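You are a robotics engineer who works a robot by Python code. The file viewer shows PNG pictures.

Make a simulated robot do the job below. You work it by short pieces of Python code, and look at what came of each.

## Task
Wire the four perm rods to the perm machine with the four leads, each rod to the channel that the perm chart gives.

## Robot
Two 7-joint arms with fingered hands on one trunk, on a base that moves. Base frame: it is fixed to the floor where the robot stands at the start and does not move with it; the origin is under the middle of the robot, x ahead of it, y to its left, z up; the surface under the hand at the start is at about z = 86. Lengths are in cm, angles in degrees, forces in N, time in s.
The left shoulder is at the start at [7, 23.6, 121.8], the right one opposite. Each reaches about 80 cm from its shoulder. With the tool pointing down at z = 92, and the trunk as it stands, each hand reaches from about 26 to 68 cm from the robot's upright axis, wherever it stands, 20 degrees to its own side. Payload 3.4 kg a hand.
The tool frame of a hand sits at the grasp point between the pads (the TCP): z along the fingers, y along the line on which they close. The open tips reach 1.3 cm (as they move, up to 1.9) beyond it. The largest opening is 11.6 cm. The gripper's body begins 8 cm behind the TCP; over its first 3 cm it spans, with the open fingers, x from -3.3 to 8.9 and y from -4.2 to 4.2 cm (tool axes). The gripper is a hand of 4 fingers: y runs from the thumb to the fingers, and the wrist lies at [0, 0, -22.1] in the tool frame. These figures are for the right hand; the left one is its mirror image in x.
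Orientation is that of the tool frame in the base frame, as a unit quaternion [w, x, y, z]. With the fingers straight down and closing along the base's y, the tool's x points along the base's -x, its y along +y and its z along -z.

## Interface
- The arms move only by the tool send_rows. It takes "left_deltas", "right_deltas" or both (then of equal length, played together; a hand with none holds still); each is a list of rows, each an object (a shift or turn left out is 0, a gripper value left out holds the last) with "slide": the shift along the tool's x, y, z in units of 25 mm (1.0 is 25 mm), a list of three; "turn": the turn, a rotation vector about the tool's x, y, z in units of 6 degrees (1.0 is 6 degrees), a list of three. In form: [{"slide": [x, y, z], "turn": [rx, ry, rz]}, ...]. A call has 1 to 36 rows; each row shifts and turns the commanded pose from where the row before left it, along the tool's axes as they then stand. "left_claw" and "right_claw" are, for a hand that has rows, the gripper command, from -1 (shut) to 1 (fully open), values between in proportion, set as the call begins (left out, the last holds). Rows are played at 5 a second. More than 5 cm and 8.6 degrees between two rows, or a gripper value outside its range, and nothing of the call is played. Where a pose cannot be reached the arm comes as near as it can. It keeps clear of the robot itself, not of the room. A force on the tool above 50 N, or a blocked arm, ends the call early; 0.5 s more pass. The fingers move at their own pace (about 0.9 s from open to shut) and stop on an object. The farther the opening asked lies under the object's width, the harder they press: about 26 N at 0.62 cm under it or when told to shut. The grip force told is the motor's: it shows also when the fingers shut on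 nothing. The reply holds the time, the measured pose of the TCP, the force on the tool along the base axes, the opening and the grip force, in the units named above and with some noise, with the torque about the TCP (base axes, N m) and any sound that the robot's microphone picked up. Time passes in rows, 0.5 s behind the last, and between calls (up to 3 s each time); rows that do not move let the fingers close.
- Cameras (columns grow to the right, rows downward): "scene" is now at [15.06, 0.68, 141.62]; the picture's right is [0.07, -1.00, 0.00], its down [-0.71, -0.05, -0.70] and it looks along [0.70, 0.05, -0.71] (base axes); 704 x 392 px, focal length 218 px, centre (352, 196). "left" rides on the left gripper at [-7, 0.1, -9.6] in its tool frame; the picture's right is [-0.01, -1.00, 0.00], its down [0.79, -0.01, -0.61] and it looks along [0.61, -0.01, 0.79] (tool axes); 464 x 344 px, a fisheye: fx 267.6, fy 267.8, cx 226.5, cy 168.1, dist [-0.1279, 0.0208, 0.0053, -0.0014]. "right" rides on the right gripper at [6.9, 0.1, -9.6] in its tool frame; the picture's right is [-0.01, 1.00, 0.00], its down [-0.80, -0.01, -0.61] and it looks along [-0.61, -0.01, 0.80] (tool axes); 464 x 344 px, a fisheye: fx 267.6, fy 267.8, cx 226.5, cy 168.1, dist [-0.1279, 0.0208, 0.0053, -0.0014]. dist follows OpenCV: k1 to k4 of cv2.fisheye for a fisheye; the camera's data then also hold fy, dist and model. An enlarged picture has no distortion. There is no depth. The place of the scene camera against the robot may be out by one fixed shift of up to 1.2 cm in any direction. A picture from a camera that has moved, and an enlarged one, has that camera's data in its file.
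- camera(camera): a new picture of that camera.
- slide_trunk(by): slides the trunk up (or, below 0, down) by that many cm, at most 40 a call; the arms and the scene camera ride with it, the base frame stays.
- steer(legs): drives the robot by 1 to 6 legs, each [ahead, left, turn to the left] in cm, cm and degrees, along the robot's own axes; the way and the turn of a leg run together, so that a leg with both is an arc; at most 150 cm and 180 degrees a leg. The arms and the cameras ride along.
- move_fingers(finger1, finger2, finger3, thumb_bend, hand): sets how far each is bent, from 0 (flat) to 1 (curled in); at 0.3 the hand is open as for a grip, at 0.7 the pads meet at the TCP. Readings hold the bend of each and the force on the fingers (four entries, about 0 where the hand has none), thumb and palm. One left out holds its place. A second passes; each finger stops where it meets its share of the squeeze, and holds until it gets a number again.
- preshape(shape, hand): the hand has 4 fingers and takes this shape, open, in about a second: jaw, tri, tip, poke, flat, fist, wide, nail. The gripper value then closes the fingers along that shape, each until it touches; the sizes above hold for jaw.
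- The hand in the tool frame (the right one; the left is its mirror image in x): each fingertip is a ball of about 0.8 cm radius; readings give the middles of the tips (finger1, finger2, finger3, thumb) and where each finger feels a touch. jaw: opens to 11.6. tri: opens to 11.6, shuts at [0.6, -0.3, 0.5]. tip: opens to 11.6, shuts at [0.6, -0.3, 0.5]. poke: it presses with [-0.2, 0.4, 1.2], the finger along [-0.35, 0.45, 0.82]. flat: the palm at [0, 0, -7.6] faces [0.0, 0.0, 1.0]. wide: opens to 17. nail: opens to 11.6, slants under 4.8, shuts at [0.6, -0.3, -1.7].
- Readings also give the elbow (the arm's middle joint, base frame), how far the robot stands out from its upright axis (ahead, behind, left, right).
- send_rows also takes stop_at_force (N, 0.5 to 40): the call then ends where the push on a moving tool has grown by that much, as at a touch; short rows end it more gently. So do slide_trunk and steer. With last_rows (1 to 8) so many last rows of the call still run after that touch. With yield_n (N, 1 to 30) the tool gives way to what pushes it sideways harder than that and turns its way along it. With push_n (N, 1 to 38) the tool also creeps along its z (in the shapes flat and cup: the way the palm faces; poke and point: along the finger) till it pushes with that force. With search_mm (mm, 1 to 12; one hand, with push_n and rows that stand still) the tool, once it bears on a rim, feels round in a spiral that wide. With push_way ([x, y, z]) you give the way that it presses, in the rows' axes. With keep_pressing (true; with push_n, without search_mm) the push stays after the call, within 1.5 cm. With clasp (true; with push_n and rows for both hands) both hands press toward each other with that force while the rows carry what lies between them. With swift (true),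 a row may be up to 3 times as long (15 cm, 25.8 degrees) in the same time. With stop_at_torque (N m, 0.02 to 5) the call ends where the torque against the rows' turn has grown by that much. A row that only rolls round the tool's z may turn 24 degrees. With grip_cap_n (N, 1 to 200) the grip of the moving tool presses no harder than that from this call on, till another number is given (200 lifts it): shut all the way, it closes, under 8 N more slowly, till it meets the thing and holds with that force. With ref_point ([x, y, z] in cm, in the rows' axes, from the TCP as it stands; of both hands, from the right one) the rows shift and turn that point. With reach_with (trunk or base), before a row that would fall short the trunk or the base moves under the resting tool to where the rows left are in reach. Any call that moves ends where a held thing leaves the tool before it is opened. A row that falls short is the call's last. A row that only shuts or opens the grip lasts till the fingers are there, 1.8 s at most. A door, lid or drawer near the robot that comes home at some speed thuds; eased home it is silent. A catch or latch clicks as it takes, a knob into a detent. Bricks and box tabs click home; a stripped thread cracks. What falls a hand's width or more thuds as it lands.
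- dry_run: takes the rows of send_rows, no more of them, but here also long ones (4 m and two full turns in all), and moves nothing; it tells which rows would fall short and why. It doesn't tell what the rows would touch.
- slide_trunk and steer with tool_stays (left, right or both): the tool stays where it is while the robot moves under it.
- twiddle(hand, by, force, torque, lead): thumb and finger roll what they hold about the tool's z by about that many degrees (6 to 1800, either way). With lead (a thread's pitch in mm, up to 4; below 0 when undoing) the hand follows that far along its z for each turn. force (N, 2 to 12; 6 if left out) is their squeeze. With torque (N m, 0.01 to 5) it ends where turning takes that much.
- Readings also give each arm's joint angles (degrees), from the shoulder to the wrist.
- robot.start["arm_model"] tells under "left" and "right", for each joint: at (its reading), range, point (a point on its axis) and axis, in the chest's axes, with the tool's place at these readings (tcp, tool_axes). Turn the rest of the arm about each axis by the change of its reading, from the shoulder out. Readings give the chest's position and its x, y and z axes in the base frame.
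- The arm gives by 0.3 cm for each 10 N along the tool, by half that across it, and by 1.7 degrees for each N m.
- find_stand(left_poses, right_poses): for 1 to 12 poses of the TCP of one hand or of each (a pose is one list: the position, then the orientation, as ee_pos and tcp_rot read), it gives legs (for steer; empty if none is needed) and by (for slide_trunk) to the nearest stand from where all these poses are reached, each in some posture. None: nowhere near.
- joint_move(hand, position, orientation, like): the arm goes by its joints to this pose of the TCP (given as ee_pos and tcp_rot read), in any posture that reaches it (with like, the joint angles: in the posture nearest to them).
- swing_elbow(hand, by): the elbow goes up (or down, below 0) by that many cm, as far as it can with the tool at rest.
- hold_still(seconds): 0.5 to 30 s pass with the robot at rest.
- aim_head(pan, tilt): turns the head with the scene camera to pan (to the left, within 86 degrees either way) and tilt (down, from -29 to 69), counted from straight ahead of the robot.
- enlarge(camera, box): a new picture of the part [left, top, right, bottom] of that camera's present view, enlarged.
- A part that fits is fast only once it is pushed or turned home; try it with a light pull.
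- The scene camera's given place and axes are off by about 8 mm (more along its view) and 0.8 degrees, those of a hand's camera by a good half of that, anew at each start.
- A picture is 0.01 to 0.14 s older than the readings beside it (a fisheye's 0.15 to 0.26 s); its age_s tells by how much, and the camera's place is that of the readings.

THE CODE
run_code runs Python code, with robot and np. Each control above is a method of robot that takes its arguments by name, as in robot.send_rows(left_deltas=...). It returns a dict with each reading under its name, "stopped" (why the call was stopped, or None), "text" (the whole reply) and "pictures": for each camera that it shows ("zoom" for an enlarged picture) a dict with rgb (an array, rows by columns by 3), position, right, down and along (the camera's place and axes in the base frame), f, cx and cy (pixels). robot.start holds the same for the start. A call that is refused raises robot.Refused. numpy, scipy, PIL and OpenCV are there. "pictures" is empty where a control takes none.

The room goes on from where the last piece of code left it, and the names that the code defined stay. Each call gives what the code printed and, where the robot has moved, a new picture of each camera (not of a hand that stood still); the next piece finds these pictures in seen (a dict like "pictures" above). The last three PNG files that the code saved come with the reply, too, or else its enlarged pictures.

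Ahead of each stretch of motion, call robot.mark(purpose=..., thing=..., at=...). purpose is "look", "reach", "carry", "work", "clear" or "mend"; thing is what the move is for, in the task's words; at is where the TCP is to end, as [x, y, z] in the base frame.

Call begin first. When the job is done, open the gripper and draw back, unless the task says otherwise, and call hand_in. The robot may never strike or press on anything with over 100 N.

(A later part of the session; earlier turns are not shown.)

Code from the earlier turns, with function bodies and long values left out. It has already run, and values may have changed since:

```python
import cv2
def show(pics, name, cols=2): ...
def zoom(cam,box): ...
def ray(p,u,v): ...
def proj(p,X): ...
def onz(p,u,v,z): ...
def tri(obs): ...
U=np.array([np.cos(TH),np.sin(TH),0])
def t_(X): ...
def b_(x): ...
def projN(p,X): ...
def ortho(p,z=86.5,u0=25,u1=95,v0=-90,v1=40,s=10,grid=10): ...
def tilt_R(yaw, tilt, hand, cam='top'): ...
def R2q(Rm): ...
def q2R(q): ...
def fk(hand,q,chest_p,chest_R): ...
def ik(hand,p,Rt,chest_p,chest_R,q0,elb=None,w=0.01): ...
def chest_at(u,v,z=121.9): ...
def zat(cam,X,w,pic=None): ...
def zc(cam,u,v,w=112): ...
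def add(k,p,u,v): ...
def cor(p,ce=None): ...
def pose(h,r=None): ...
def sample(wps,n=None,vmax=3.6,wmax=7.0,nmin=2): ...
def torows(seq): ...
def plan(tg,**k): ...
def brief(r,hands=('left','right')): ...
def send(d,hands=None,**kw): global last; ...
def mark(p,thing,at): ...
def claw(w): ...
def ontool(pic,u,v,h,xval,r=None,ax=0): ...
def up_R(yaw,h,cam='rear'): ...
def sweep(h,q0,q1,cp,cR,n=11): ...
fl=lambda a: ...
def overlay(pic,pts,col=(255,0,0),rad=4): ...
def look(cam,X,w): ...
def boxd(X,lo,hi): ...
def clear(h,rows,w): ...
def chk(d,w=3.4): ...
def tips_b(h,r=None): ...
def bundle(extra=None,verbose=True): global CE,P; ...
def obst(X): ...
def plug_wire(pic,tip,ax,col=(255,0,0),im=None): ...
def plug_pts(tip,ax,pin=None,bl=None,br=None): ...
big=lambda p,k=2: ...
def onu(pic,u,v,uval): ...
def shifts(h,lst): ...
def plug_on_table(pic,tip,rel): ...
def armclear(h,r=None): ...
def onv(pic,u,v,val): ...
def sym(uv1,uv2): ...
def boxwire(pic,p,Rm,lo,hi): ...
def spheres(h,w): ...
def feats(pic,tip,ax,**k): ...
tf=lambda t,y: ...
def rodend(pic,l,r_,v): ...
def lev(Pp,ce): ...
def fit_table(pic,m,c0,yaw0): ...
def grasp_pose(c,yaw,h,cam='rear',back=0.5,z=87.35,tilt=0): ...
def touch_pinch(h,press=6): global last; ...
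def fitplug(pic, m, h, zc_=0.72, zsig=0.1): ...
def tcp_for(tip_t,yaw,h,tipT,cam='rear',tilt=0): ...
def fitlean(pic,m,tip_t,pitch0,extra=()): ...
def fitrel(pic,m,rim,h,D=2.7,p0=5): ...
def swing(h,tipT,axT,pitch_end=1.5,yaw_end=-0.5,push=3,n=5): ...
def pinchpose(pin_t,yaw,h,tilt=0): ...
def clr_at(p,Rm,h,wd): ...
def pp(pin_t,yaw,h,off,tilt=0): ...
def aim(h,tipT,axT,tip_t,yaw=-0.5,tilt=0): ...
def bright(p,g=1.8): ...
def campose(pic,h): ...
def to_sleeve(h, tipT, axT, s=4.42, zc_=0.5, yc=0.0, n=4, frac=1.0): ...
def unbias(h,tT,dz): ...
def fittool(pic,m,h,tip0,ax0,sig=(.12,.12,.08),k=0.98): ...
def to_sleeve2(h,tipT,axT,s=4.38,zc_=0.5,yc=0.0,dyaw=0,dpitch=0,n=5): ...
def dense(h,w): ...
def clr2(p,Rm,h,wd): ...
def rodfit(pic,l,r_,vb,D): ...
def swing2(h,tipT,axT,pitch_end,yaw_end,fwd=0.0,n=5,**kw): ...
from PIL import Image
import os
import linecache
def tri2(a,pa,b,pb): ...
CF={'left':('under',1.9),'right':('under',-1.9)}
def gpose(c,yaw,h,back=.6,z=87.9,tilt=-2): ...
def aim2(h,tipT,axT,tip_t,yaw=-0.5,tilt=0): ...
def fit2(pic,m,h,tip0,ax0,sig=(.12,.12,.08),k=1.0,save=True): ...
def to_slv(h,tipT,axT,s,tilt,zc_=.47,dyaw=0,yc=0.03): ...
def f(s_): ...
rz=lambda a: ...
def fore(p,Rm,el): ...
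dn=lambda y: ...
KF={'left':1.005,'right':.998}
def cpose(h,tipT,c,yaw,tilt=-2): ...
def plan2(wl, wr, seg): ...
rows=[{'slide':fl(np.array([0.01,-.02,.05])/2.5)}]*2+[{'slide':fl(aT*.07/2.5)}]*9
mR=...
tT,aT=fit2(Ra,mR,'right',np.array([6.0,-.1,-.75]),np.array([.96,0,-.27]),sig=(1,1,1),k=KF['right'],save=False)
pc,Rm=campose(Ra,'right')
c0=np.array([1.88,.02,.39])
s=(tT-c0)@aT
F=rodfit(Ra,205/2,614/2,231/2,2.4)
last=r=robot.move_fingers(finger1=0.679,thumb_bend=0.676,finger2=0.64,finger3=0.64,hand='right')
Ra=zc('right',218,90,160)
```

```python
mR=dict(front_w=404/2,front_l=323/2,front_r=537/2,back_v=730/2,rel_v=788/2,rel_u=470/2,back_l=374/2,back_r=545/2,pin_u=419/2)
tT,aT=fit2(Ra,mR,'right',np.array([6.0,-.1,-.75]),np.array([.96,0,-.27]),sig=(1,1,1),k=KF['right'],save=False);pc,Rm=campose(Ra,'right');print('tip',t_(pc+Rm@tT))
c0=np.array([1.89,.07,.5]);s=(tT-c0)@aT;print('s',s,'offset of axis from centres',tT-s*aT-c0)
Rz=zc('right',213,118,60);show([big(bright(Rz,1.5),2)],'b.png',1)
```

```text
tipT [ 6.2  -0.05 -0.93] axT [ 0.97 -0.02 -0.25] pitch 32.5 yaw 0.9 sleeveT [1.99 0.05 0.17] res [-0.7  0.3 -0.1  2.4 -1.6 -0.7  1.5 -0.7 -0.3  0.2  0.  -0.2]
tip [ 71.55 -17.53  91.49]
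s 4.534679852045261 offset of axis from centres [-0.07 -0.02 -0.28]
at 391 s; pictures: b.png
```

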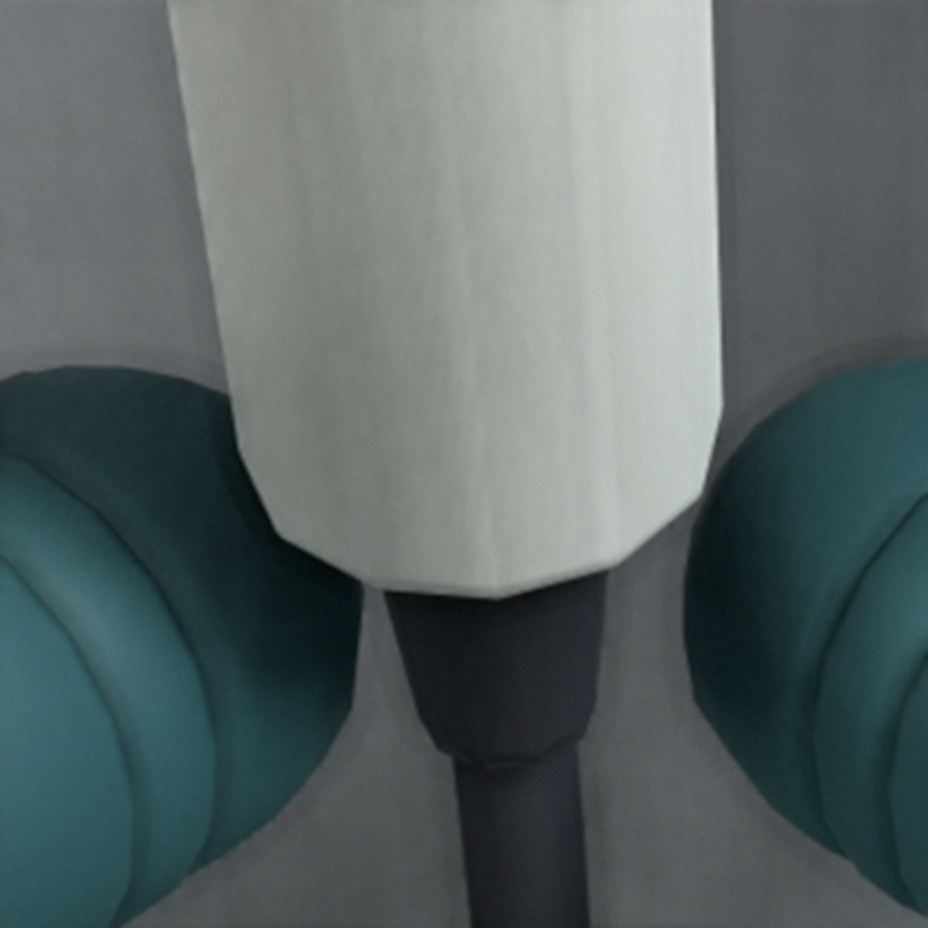

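```python
r=send({'right_deltas':[{'slide':fl(np.array([-.04,-.04,-.165])/2.5)}]*2})
last=r=robot.move_fingers(finger1=0.687,thumb_bend=0.681,hand='right');brief(r,['right'])
Ra=zc('right',218,90,160);Ra['Rm']=pose('right')[1];show([big(bright(Ra,1.3),2)],'b.png',1)
```

```text
t 391.7 stopped None
right tcp [ 65.75 -17.37  88.97] z [ 0.31 -0.   -0.95] y [-0.01 -1.   -0.  ] F [ 0.44 -0.58 -0.4 ] T [ 0.03 -0.02 -0.02] w 0.99 grip 0.1
   tips [[1.93, 1.27, 0.53], [-1.9, 1.75, 0.49], [-1.99, -1.57, 0.54], [1.9, -1.17, 0.5]] ff [0.0, 0.0, 0.0, 0.0, 0.0, 0.0] bend [0.67, 0.64, 0.64, 0.67]
   q [76.8, 24.6, -113.5, 87.7, -122.8, 56.1, -10.1] elbow [ 46.63 -40.77 125.41]
  | right joints allow a turn about the tool's z of: [220.0, -170.0]
  | chest position: [16.73, -2.71, 132.47]
  | stops so far: 1, the hardest at 54 N
t 392.6 stopped None
right tcp [ 65.76 -17.38  88.97] z [ 0.31 -0.   -0.95] y [-0.01 -1.   -0.  ] F [ 0.92  0.21 -0.1 ] T [-0.01 -0.01  0.01] w 0.7 grip 0.0
   tips [[1.9, 1.09, 0.56], [-1.9, 1.75, 0.49], [-1.99, -1.57, 0.54], [1.98, -1.12, 0.51]] ff [0.0, 0.0, 0.0, 0.0, 0.0, 0.1] bend [0.68, 0.64, 0.64, 0.68]
   q [76.8, 24.6, -113.5, 87.7, -122.8, 56.1, -10.0] elbow [ 46.63 -40.77 125.41]
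  | left_mean force: [0.21, -0.2, 0.02]
  | right_mean force: [-0.14, -0.19, 0.1]
  | chest position: [16.73, -2.71, 132.47]
  | stops so far: 1, the hardest at 54 N
at 393 s; pictures: scene, b.png
```

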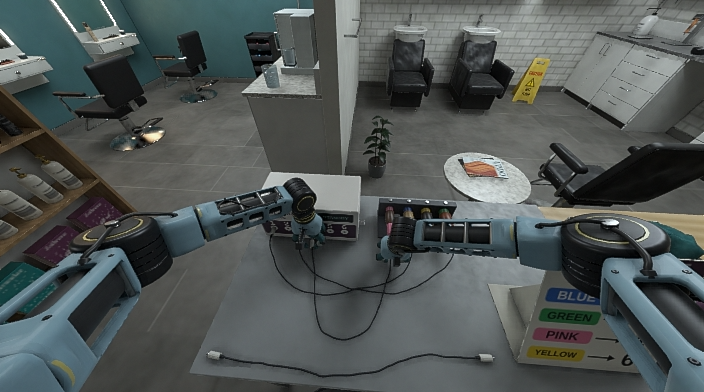

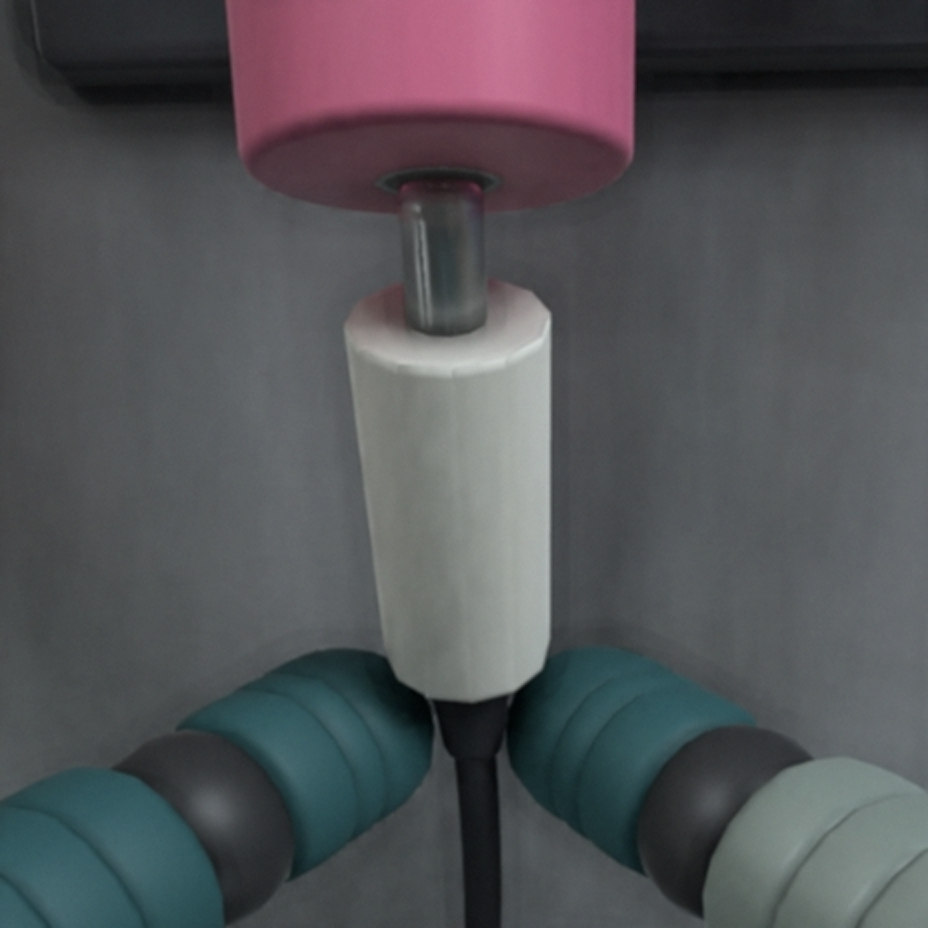

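```python
mR=dict(front_w=377/2,front_l=343/2,front_r=552/2,back_v=703/2,rel_v=761/2,rel_u=474/2,back_l=384/2,back_r=552/2,pin_u=442/2)
tT,aT=fit2(Ra,mR,'right',np.array([6.2,0,-.75]),np.array([.96,0,-.27]),sig=(1,1,1),k=KF['right'],save=False)
c0=np.array([1.92,0,.52]);s=(tT-c0)@aT;off=tT-s*aT-c0;print('s',s,'offset of axis from centres',off)
if abs(off[2]+.04)<.2:
    r=send({'right_deltas':[{'slide':fl((aT*.08+np.array([0,0,(off[2]-.08)/3]))/2.5)}]*3+[{'slide':fl(aT*.07/2.5)}]*7},stop_at_force=2.5)
    Ra=zc('right',218,90,160);Ra['Rm']=pose('right')[1];show([big(bright(Ra,1.3),2)],'b.png',1)
```

```text
tipT [ 6.29  0.07 -0.64] axT [ 0.97 -0.   -0.26] pitch 32.7 yaw -0.5 sleeveT [2.09 0.08 0.48] res [-0.6  0.5  0.3  2.  -1.3 -0.2  1.1 -1.1 -0.6  0.1  0.1  0.1]
s 4.5230905638030405 offset of axis from centres [0.   0.09 0.  ]
t 395.1 stopped stopped in row 10 (right hand): the force on the tool changed by as much as was asked; the commanded pose now lies on the row's line, as far along as the tool got
right tcp [ 66.1  -17.38  89.34] z [ 0.31 -0.   -0.95] y [-0.01 -1.   -0.  ] F [-0.72  0.67 -0.4 ] T [ 0.02  0.02 -0.04] w 0.77 grip 0.6
   tips [[1.9, 1.09, 0.56], [-1.9, 1.75, 0.49], [-1.99, -1.57, 0.54], [1.78, -1.12, 0.52]] ff [0.8, 0.0, 0.1, 0.1, 0.7, 0.0] bend [0.68, 0.64, 0.64, 0.68]
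   q [77.1, 24.6, -113.2, 87.3, -122.2, 56.2, -10.8] elbow [ 46.25 -40.42 125.6 ]
  | right_touch: [[2.41, 0.74, 0.39], -, -, [2.43, -0.71, 0.31]]
  | right joints allow a turn about the tool's z of: [220.0, -170.0]
  | chest position: [16.72, -2.72, 132.47]
  | stops so far: 1, the hardest at 54 N
  | stopped in row 10 (right hand): the force on the tool changed by as much as was asked; the commanded pose now lies on the row's line, as far along as the tool got
at 395 s; pictures: scene, right, b.png
```

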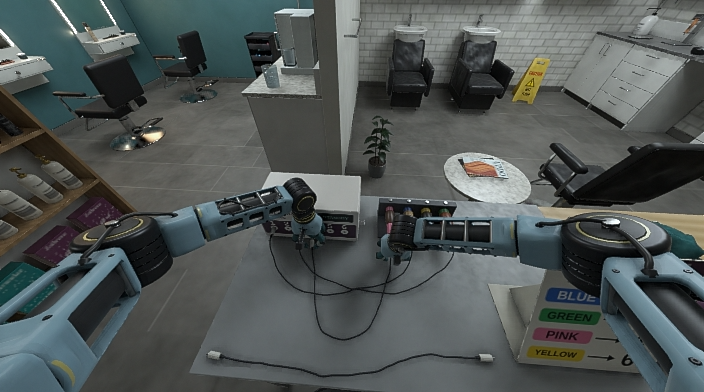

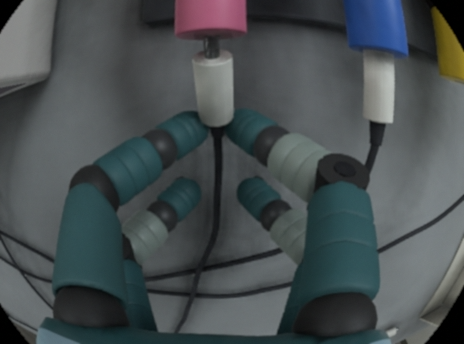

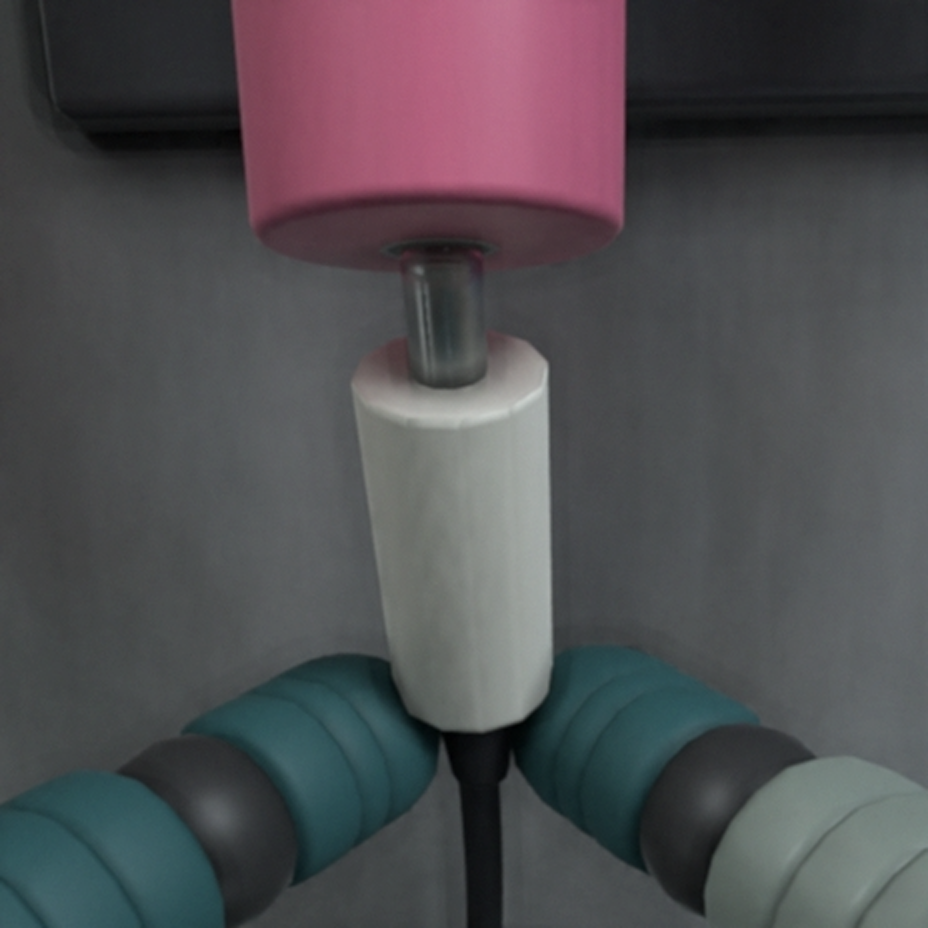

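```python
last=r=robot.move_fingers(finger1=0.75,thumb_bend=0.722,hand='right');brief(r,['right'])
Ra=zc('right',218,90,160);Ra['Rm']=pose('right')[1];show([big(bright(Ra,1.3),2)],'b.png',1)
```

```text
t 396.4 stopped None
right tcp [ 66.14 -17.39  89.36] z [ 0.31 -0.   -0.95] y [-0.01 -1.   -0.  ] F [-0.09  0.03 -0.4 ] T [ 0.02 -0.02  0.01] w 0.0 grip 0.1
   tips [[1.93, 0.56, 0.31], [-1.9, 1.75, 0.49], [-1.99, -1.57, 0.54], [1.79, -0.6, 0.46]] ff [0.0, 0.0, 0.1, 0.0, 0.0, 0.0] bend [0.71, 0.64, 0.64, 0.72]
   q [77.1, 24.6, -113.2, 87.3, -122.2, 56.2, -10.8] elbow [ 46.45 -40.52 125.55]
  | left_mean force: [0.26, -0.05, 0.11]
  | right_mean force: [-1.69, -0.33, -0.02]
  | chest position: [16.74, -2.71, 132.47]
  | stops so far: 1, the hardest at 54 N
at 396 s; pictures: scene, right, b.png
```

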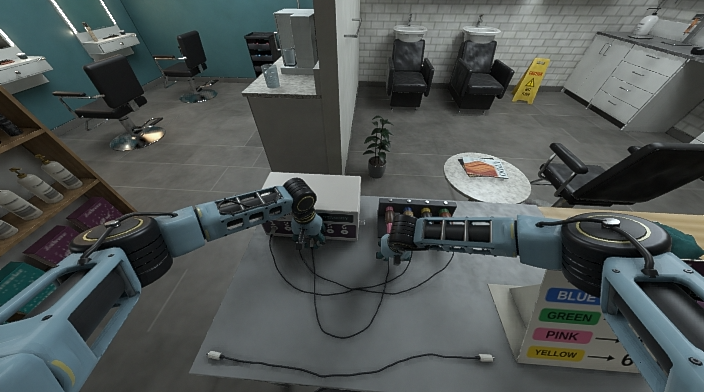

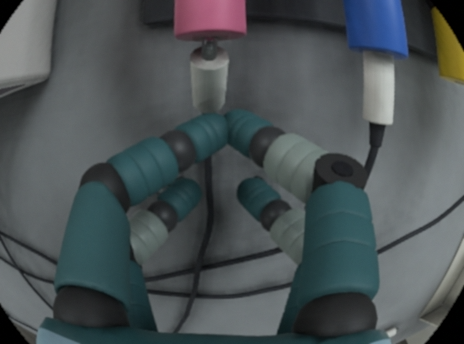

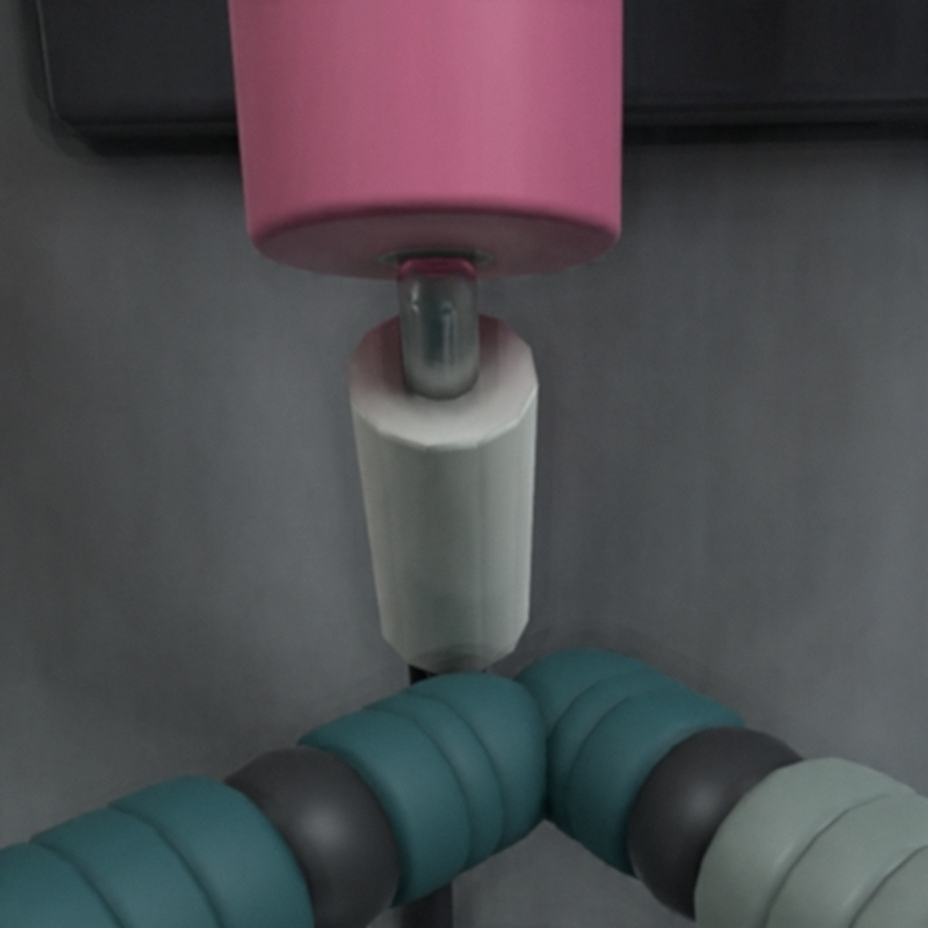

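```python
last=r=robot.hold_still(seconds=0.5) if False else last
Ra=zc('right',218,90,160);Ra['Rm']=pose('right')[1];show([big(bright(Ra,1.3),2)],'b.png',1)
mR=dict(front_w=449/2,front_l=350/2,front_r=538/2,back_v=676/2,back_l=382/2,back_r=529/2,pin_u=438/2)
tT,aT=fit2(Ra,mR,'right',np.array([5.8,.05,-.55]),np.array([.85,0,-.5]),sig=(.3,.3,.2),k=KF['right'],save=False)
pc,Rm=campose(Ra,'right');tipW=t_(pc+Rm@tT);axW=t_(Rm@aT);print(tipW,axW,'sleeve',tipW-4.35*axW)
```

```text
tipT [ 5.72  0.01 -0.26] axT [ 0.87  0.02 -0.49] pitch 47.5 yaw -2.8 sleeveT [ 1.94 -0.1   1.89] res [ 0.1 -1.   0.4 -0.  -0.   0.2  0.4 -0.3 -0.1  1.5]
[ 71.39 -17.4   91.4 ] [ 0.68 -0.03  0.74] sleeve [ 68.45 -17.25  88.19]
at 397 s; pictures: b.png
```

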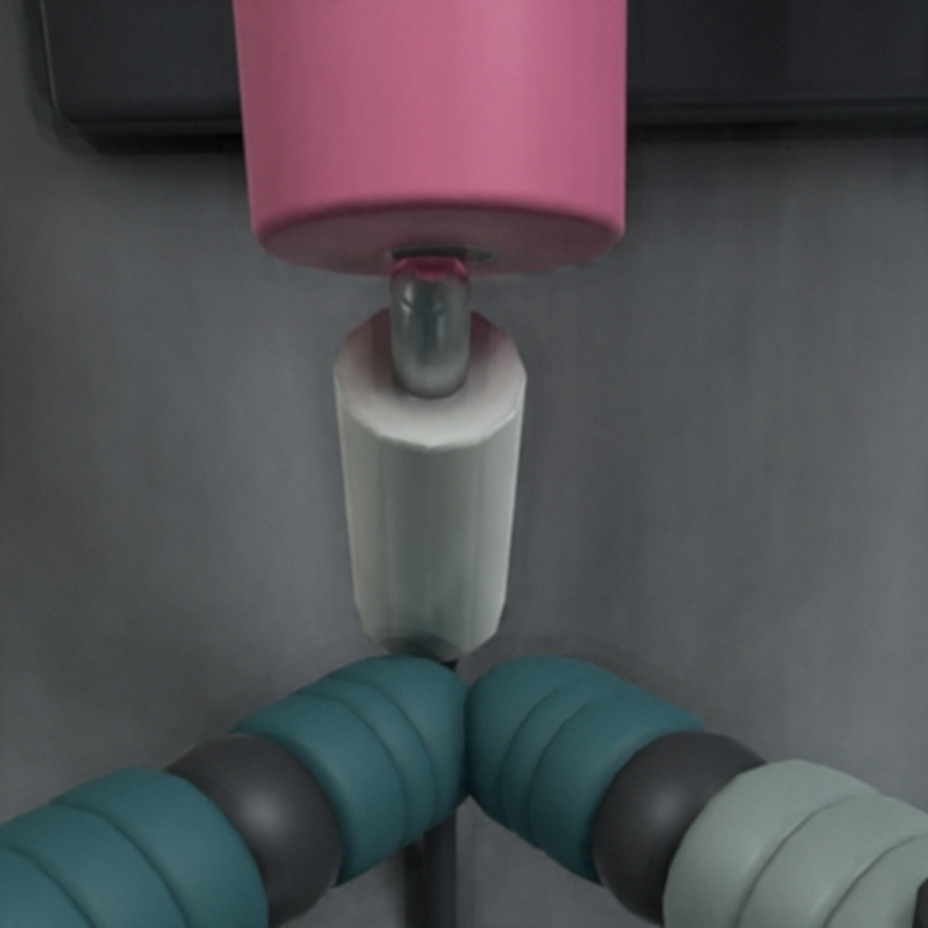

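```python
Rb=zc('right',218,90,160);Rb['Rm']=pose('right')[1];print(np.abs(cv2.GaussianBlur(Rb['rgb'],(9,9),0).astype(float)/Rb['rgb'].mean()-cv2.GaussianBlur(Ra['rgb'],(9,9),0)/Ra['rgb'].mean()).max())
mR=dict(front_w=448/2,front_l=334/2,front_r=527/2,back_v=668/2,back_l=354/2,back_r=505/2,pin_u=430/2)
tT,aT=fit2(Rb,mR,'right',np.array([5.8,-.05,-.5]),np.array([.85,0,-.5]),sig=(.3,.3,.2),k=KF['right'])
pc,Rm=campose(Rb,'right');tipW=t_(pc+Rm@tT);axW=t_(Rm@aT);print(tipW,axW,'sleeve',tipW-4.35*axW)
```

```text
0.042784048863694135
tipT [ 5.78 -0.03 -0.43] axT [ 0.85  0.08 -0.52] pitch 49.4 yaw -7.6 sleeveT [ 2.09 -0.37  1.85] res [ 0.  -0.7  0.   0.   0.5 -0.3  0.5 -0.1  0.1  0.3]
[ 71.39 -17.36  91.58] [ 0.65 -0.09  0.76] sleeve [ 68.58 -16.98  88.28]
at 397 s; pictures: fit.png
```

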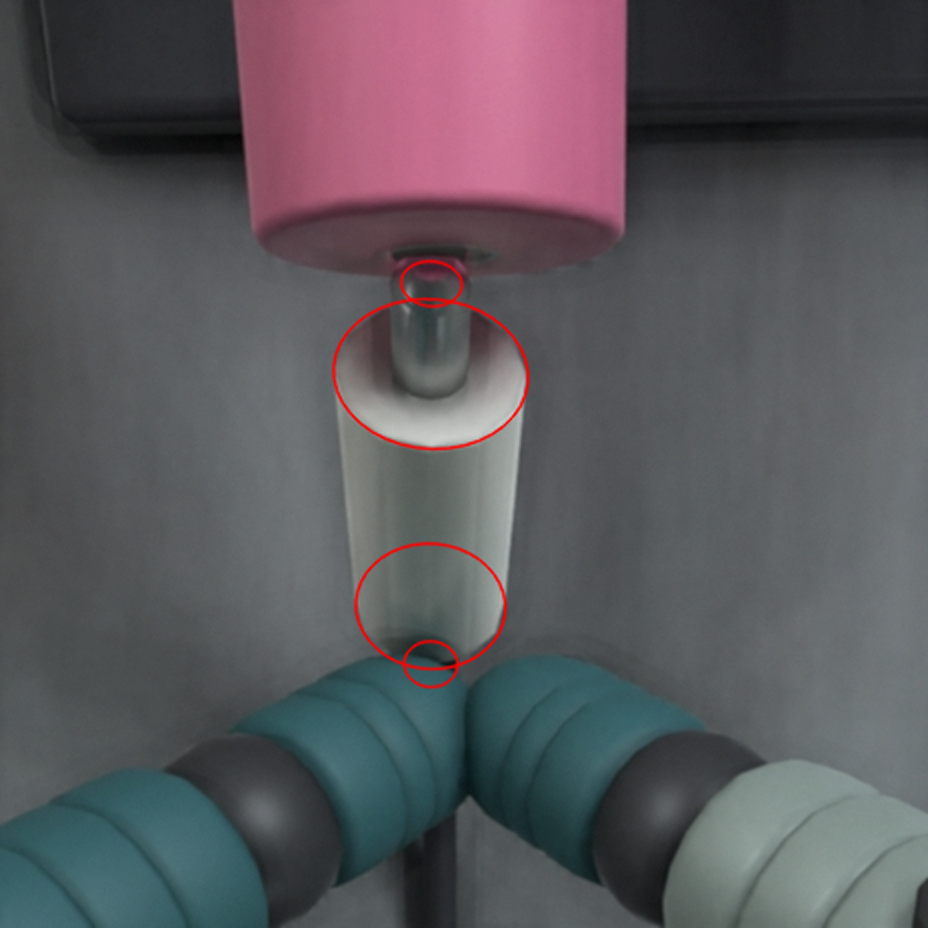

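```python
CF['right']=('under',-1.9);KF['right']=1.003
p,Rm=pose('right');sl=b_(tipW-4.45*axW)
R2=tilt_R(-6,9,'right','under');p2=sl-R2@np.array([-1.9,0,.47])+b_((-.45,0,.75));print(t_(p2))
T=lambda y,t:tilt_R(y,t,'right','top')
w0=[(p+b_((-1.1,0,.9)),Rm)]
w=[(b_((63.3,-17.3,92.0)),T(-14,9)),(b_((62.5,-17.3,92.8)),T(-60,3)),(b_((62.5,-17.2,92.8)),T(-120,-3)),(b_((63.8,-16.9,91.8)),tilt_R(10,7,'right','under')),(p2,R2)]
S=sample([w0[0]]+w,vmax=1.5,wmax=16);rows=torows(S);rows0=torows(sample([pose('right')]+w0,n=3))
print(len(rows),max(np.linalg.norm(x.get('turn',[0]))*6 for x in rows))
chk({'right_deltas':rows0+rows},2.2);print([min(clr2(a,b,'right',2.2).values()) for a,b in S])
R3=tilt_R(-1,-15,'right','under');p3=b_((71.6,-17.43,91.35))-U*3.3-R3@np.array([-1.9,0,.47])
print(robot.dry_run(right_deltas=rows0+rows+torows([(p2,R2),(p2-b_((-.45,0,.75)),R2),(p3,R3)]))['text'])
```

```text
[ 66.12 -16.77  89.12]
18 13.80861353712777
right 21 rows; clearance {'machine': (4.7, 'knuckle', 20), 'rods': (2.8, 'tip', 20), 'table': (1.5, 'tip', 20)}
every row is in reach
[3.74, 3.94, 4.53, 5.01, 4.94, 4.59, 4.01, 3.64, 3.82, 3.83, 3.64, 3.97, 4.39, 4.62, 4.59, 4.26, 3.64, 3.25, 3.07]
every row is in reach
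right fingertips at the last pose, as now bent (base frame): [[66.5, 5.4, 92.5], [69.6, 7.5, 91.3], [70.7, 4.4, 91.3], [67.0, 4.2, 92.4]]
at 397 s; pictures: scene
```

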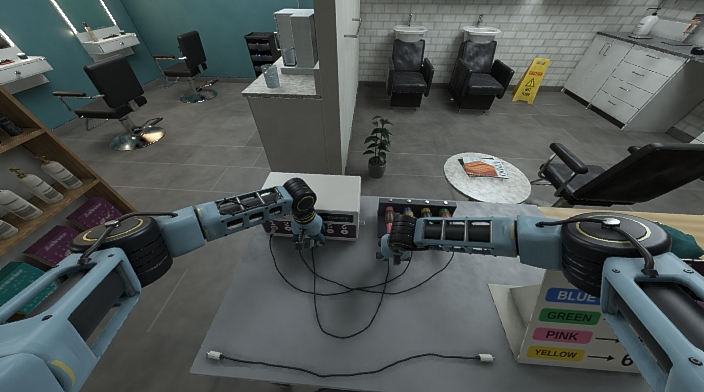

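```python
mark('mend','lead plug sleeve at the pink rod',p2)
r=send({'right_deltas':rows0})
Ra=zc('right',218,70,140);Ra['Rm']=pose('right')[1];show([big(bright(Ra,1.3),2)],'b.png',1)
```

```text
t 397.6 stopped None
right tcp [ 65.19 -17.39  90.32] z [ 0.31 -0.   -0.95] y [-0.01 -1.   -0.  ] F [ 0.24 -0.83  0.5 ] T [-0.04 -0.01  0.02] w 0.0 grip 0.1
   tips [[1.93, 0.56, 0.31], [-1.9, 1.75, 0.49], [-1.99, -1.57, 0.54], [1.89, -0.7, 0.35]] ff [0.0, 0.1, 0.0, 0.0, 0.1, 0.1] bend [0.72, 0.64, 0.64, 0.71]
   q [78.2, 26.3, -113.2, 91.6, -123.1, 57.9, -8.7] elbow [ 46.3  -41.64 126.04]
  | right joints allow a turn about the tool's z of: [220.0, -170.0]
  | chest position: [16.72, -2.72, 132.47]
  | stops so far: 1, the hardest at 54 N
at 398 s; pictures: scene, right, b.png
```

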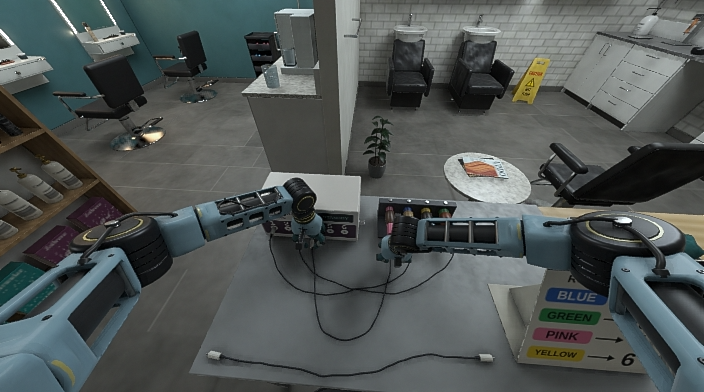

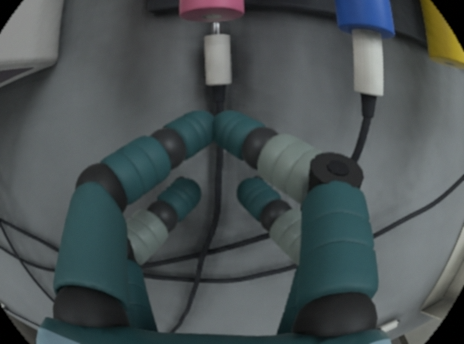

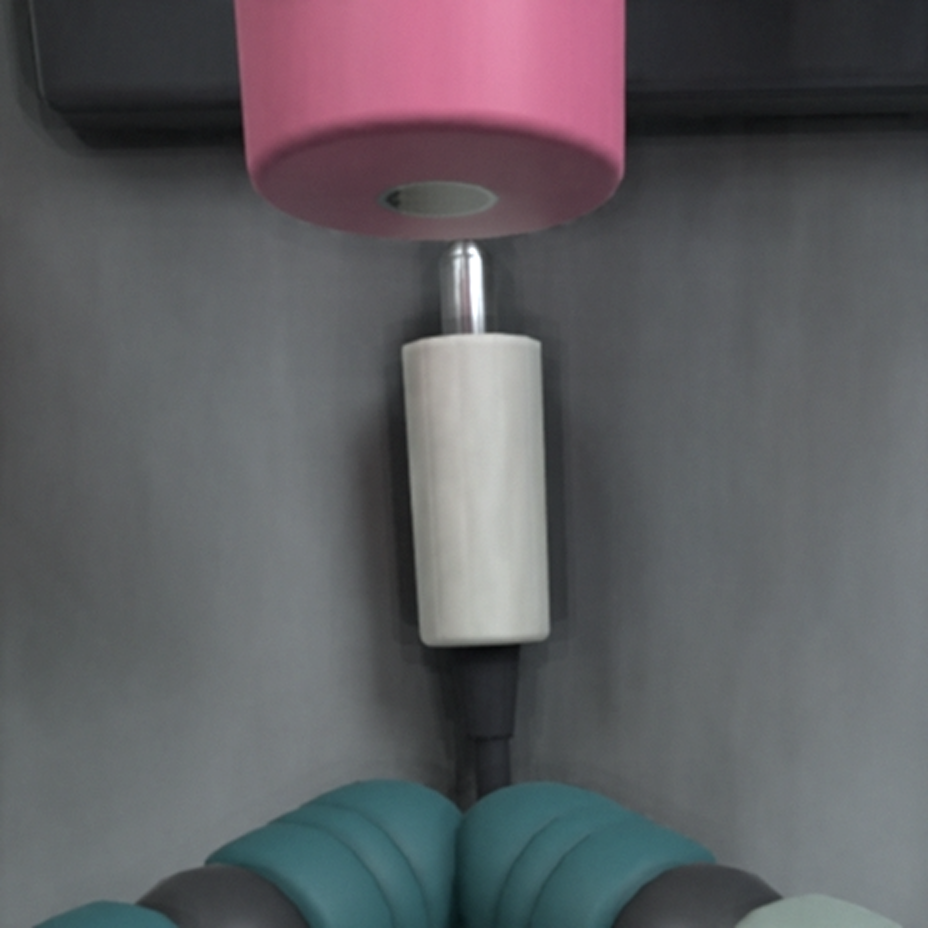

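```python
fs=sorted(os.listdir('pics'),key=lambda f:os.path.getmtime('pics/'+f));print(len(fs),fs[:5],fs[-5:])
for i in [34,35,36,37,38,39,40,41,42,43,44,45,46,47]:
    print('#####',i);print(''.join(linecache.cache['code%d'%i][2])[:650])
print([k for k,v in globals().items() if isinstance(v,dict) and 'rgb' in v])
```

```text
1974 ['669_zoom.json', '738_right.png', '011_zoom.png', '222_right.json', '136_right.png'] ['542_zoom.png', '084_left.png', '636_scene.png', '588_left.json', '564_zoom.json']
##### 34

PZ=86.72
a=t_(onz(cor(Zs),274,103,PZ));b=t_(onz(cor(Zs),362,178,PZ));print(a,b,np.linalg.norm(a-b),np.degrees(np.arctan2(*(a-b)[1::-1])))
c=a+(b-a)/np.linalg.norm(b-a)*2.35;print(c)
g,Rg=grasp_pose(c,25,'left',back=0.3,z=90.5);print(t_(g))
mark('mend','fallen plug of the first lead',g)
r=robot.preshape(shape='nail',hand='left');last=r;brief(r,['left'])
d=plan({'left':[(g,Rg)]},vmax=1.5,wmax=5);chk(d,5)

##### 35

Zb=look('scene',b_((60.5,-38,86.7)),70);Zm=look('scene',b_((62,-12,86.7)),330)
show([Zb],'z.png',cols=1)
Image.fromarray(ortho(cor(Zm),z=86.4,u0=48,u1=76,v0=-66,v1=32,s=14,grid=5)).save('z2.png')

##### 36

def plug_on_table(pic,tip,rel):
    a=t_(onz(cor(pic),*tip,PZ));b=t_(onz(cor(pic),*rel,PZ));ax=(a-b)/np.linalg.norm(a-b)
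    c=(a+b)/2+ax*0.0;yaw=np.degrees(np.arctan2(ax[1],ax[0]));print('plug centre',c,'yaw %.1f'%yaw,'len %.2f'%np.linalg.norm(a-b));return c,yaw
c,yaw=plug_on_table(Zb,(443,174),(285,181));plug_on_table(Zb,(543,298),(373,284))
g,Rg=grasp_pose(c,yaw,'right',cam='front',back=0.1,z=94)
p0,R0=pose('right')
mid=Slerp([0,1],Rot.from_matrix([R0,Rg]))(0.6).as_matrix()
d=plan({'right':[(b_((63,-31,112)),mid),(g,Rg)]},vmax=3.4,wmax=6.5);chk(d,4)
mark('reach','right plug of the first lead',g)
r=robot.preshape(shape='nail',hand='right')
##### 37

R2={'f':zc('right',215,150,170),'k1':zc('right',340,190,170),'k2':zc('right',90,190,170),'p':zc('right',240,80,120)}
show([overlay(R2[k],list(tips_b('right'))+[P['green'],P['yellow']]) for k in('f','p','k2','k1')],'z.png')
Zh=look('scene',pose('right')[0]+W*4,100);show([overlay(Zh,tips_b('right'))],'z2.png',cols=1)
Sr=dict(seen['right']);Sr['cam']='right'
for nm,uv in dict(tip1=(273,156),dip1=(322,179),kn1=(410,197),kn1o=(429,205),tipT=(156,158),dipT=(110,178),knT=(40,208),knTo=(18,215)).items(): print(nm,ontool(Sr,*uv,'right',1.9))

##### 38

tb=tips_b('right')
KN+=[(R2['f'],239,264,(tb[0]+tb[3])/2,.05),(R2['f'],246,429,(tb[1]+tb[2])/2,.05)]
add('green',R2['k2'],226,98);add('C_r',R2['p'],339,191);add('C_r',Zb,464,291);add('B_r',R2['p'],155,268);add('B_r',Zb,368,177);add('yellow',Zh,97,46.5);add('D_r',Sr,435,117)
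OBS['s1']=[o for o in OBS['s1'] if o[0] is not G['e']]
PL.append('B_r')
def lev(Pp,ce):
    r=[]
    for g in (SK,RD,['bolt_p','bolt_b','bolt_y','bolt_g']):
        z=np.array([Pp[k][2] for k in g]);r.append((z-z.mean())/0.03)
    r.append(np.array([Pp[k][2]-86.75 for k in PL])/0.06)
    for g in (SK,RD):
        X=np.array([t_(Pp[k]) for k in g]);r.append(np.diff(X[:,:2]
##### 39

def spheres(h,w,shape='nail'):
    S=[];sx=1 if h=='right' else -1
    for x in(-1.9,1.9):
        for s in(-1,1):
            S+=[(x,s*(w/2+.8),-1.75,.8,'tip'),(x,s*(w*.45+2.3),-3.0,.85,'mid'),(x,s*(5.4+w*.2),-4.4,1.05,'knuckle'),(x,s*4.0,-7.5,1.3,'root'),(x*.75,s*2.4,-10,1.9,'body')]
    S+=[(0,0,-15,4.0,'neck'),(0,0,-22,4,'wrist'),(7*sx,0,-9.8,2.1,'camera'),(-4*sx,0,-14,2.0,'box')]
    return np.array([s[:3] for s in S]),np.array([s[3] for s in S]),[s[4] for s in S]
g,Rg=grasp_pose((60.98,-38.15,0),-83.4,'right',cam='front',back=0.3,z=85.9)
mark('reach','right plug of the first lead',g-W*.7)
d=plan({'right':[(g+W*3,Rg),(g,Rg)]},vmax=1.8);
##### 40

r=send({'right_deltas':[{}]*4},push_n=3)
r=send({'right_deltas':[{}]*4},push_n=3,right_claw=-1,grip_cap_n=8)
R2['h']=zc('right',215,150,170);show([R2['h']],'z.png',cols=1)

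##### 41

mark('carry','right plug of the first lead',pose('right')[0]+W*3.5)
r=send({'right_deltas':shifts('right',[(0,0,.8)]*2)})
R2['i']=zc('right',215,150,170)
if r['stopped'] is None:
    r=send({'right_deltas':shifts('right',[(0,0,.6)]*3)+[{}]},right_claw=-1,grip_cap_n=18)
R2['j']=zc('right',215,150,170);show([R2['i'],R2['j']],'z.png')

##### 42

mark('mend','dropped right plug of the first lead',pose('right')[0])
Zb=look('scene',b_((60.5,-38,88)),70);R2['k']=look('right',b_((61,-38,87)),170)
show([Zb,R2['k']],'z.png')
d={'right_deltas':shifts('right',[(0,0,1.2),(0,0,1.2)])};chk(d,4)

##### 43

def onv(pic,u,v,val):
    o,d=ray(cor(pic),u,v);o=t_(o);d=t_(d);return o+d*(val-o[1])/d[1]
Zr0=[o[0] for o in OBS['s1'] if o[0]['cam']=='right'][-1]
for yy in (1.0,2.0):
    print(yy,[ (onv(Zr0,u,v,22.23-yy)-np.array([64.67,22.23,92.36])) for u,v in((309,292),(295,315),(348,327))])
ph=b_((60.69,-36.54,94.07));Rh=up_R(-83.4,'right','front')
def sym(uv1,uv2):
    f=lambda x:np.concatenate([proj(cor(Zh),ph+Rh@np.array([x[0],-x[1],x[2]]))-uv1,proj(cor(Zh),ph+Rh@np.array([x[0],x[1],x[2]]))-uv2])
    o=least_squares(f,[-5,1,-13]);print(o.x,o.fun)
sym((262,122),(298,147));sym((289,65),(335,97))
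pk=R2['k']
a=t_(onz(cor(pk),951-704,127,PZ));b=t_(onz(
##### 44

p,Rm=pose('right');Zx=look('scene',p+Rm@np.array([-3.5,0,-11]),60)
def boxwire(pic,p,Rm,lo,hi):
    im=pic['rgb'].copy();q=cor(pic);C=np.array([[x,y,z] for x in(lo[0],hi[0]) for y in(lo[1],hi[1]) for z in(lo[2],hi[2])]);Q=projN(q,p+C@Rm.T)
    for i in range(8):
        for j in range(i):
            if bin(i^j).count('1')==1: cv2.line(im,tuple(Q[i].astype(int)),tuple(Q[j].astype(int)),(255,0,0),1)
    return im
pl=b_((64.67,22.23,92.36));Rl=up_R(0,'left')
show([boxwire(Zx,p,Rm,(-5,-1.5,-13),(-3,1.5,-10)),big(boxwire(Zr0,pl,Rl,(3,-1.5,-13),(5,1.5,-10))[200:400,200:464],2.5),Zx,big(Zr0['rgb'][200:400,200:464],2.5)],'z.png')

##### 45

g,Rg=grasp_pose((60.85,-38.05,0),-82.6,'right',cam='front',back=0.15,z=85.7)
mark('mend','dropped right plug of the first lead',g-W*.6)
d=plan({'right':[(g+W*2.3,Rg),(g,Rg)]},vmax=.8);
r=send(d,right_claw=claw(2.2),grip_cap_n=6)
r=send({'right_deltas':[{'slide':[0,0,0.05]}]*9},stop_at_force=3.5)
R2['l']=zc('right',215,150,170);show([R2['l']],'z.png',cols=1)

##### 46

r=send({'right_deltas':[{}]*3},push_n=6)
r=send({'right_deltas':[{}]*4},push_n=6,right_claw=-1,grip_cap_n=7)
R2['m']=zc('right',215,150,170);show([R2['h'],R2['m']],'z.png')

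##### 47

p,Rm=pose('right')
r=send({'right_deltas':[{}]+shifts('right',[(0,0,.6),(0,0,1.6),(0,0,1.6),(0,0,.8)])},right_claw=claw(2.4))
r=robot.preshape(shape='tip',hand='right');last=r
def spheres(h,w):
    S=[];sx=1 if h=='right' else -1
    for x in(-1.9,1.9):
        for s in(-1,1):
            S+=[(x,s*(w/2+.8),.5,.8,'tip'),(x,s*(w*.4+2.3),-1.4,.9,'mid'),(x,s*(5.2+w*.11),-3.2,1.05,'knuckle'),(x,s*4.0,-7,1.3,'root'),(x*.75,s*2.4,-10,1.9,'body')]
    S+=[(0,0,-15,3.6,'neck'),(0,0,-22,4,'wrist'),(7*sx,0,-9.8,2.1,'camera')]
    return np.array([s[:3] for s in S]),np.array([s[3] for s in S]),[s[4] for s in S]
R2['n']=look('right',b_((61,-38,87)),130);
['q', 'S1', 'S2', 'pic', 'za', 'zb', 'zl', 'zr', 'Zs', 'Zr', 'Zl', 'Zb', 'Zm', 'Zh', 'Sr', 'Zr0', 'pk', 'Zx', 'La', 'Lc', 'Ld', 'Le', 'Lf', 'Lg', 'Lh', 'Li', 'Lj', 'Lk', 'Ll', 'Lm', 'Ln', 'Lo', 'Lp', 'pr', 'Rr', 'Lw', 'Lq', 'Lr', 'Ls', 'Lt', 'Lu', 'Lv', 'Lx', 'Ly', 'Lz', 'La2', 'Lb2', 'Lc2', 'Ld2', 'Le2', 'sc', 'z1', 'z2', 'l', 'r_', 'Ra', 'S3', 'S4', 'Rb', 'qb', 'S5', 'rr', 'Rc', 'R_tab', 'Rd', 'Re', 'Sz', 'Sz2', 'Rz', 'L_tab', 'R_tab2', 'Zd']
at 398 s; pictures: none, as the robot has not moved
```

```python
import json
L=[]
for f_ in sorted(os.listdir('pics')):
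    if f_.endswith('zoom.json') and 100<int(f_[:3])<260:
        j=json.load(open('pics/'+f_));L.append((f_,j))
print(L[0][1])
ims=[]
for f_,j in L:
    im=np.array(Image.open('pics/'+f_.replace('json','png')).convert('RGB'))
    im=cv2.resize(im,(150,150));cv2.putText(im,f_[:3],(3,14),0,.5,(255,255,0),1);ims.append(im)
while len(ims)%10: ims.append(np.zeros((150,150,3),np.uint8))
Image.fromarray(np.vstack([np.hstack(ims[i:i+10]) for i in range(0,len(ims),10)])).save('a.png')
```

```text
{'position': [30.47, 2.73, 151.04], 'right': [0.388, -0.9217, 0.0001], 'down': [-0.6564, -0.2764, -0.702], 'along': [0.647, 0.2723, -0.7122], 'f': 2188.8, 'cx': -723.5, 'cy': -613.1, 'age_s': 0.046}
at 398 s; pictures: a.png
```

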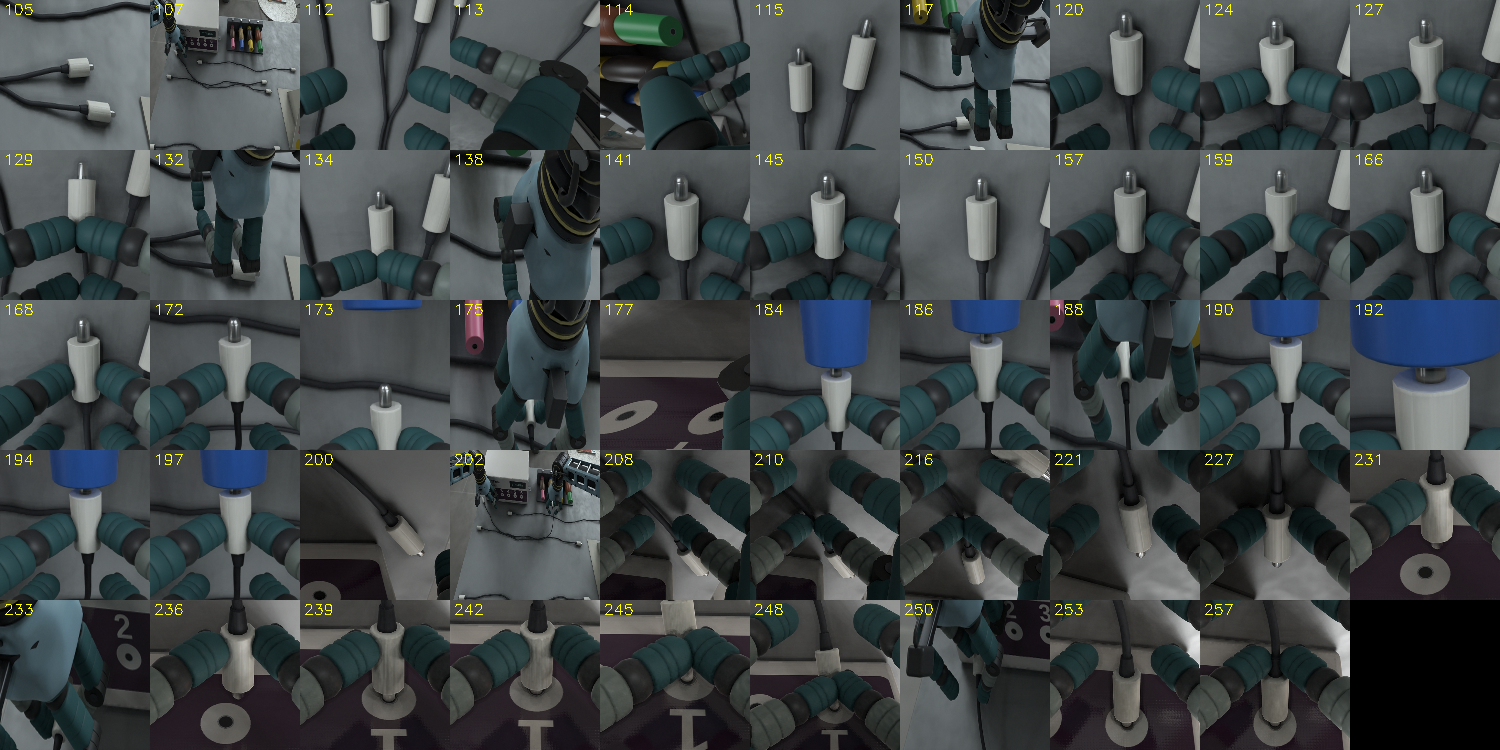

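View /tmp/nonexistent.png

```text
The path /tmp/nonexistent.png does not exist. Please provide a valid path.
```

```python
ld=lambda n:np.array(Image.open('pics/%03d_zoom.png'%n).convert('RGB'))
Image.fromarray(np.vstack([np.hstack([ld(120),ld(124),ld(127)]),np.hstack([ld(129),ld(141),ld(145)])])).save('a.png')
print([f for f in sorted(os.listdir('pics')) if 117<int(f[:3])<147 and f.endswith('png')])
```

```text
['120_zoom.png', '121_left.png', '121_right.png', '121_scene.png', '124_zoom.png', '125_left.png', '125_right.png', '125_scene.png', '127_zoom.png', '129_zoom.png', '130_left.png', '130_right.png', '130_scene.png', '131_scene.png', '132_zoom.png', '133_right.png', '134_zoom.png', '136_left.png', '136_right.png', '136_scene.png', '137_scene.png', '138_zoom.png', '141_zoom.png', '142_left.png', '142_right.png', '142_scene.png', '145_zoom.png', '146_left.png', '146_right.png', '146_scene.png']
at 398 s; pictures: a.png
```

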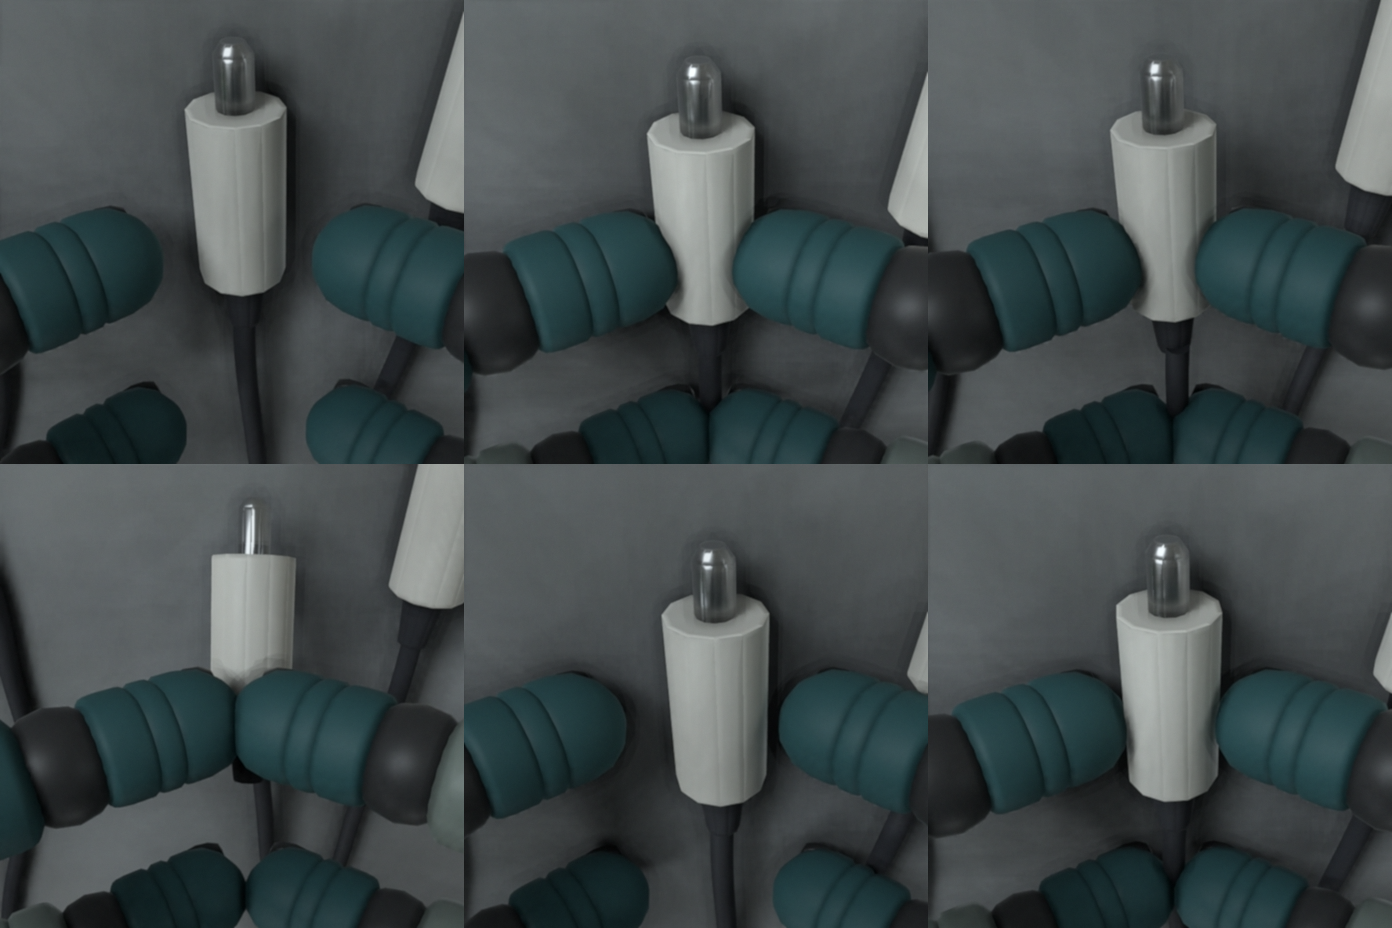

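```python
Ra=zc('right',218,70,140);Ra['Rm']=pose('right')[1]
La=zc('left',238,130,110);La['Rm']=pose('left')[1]
show([big(bright(Ra,1.3),2)],'b.png',1);show([big(bright(La,1.6),2)],'a.png',1)
Zm=look('scene',b_((56,-5,86.7)),300)
Image.fromarray(ortho(cor(Zm),z=86.3,u0=34,u1=76,v0=-42,v1=30,s=17,grid=5)).save('c.png')
```

```text
at 398 s; pictures: b.png, a.png, c.png
```

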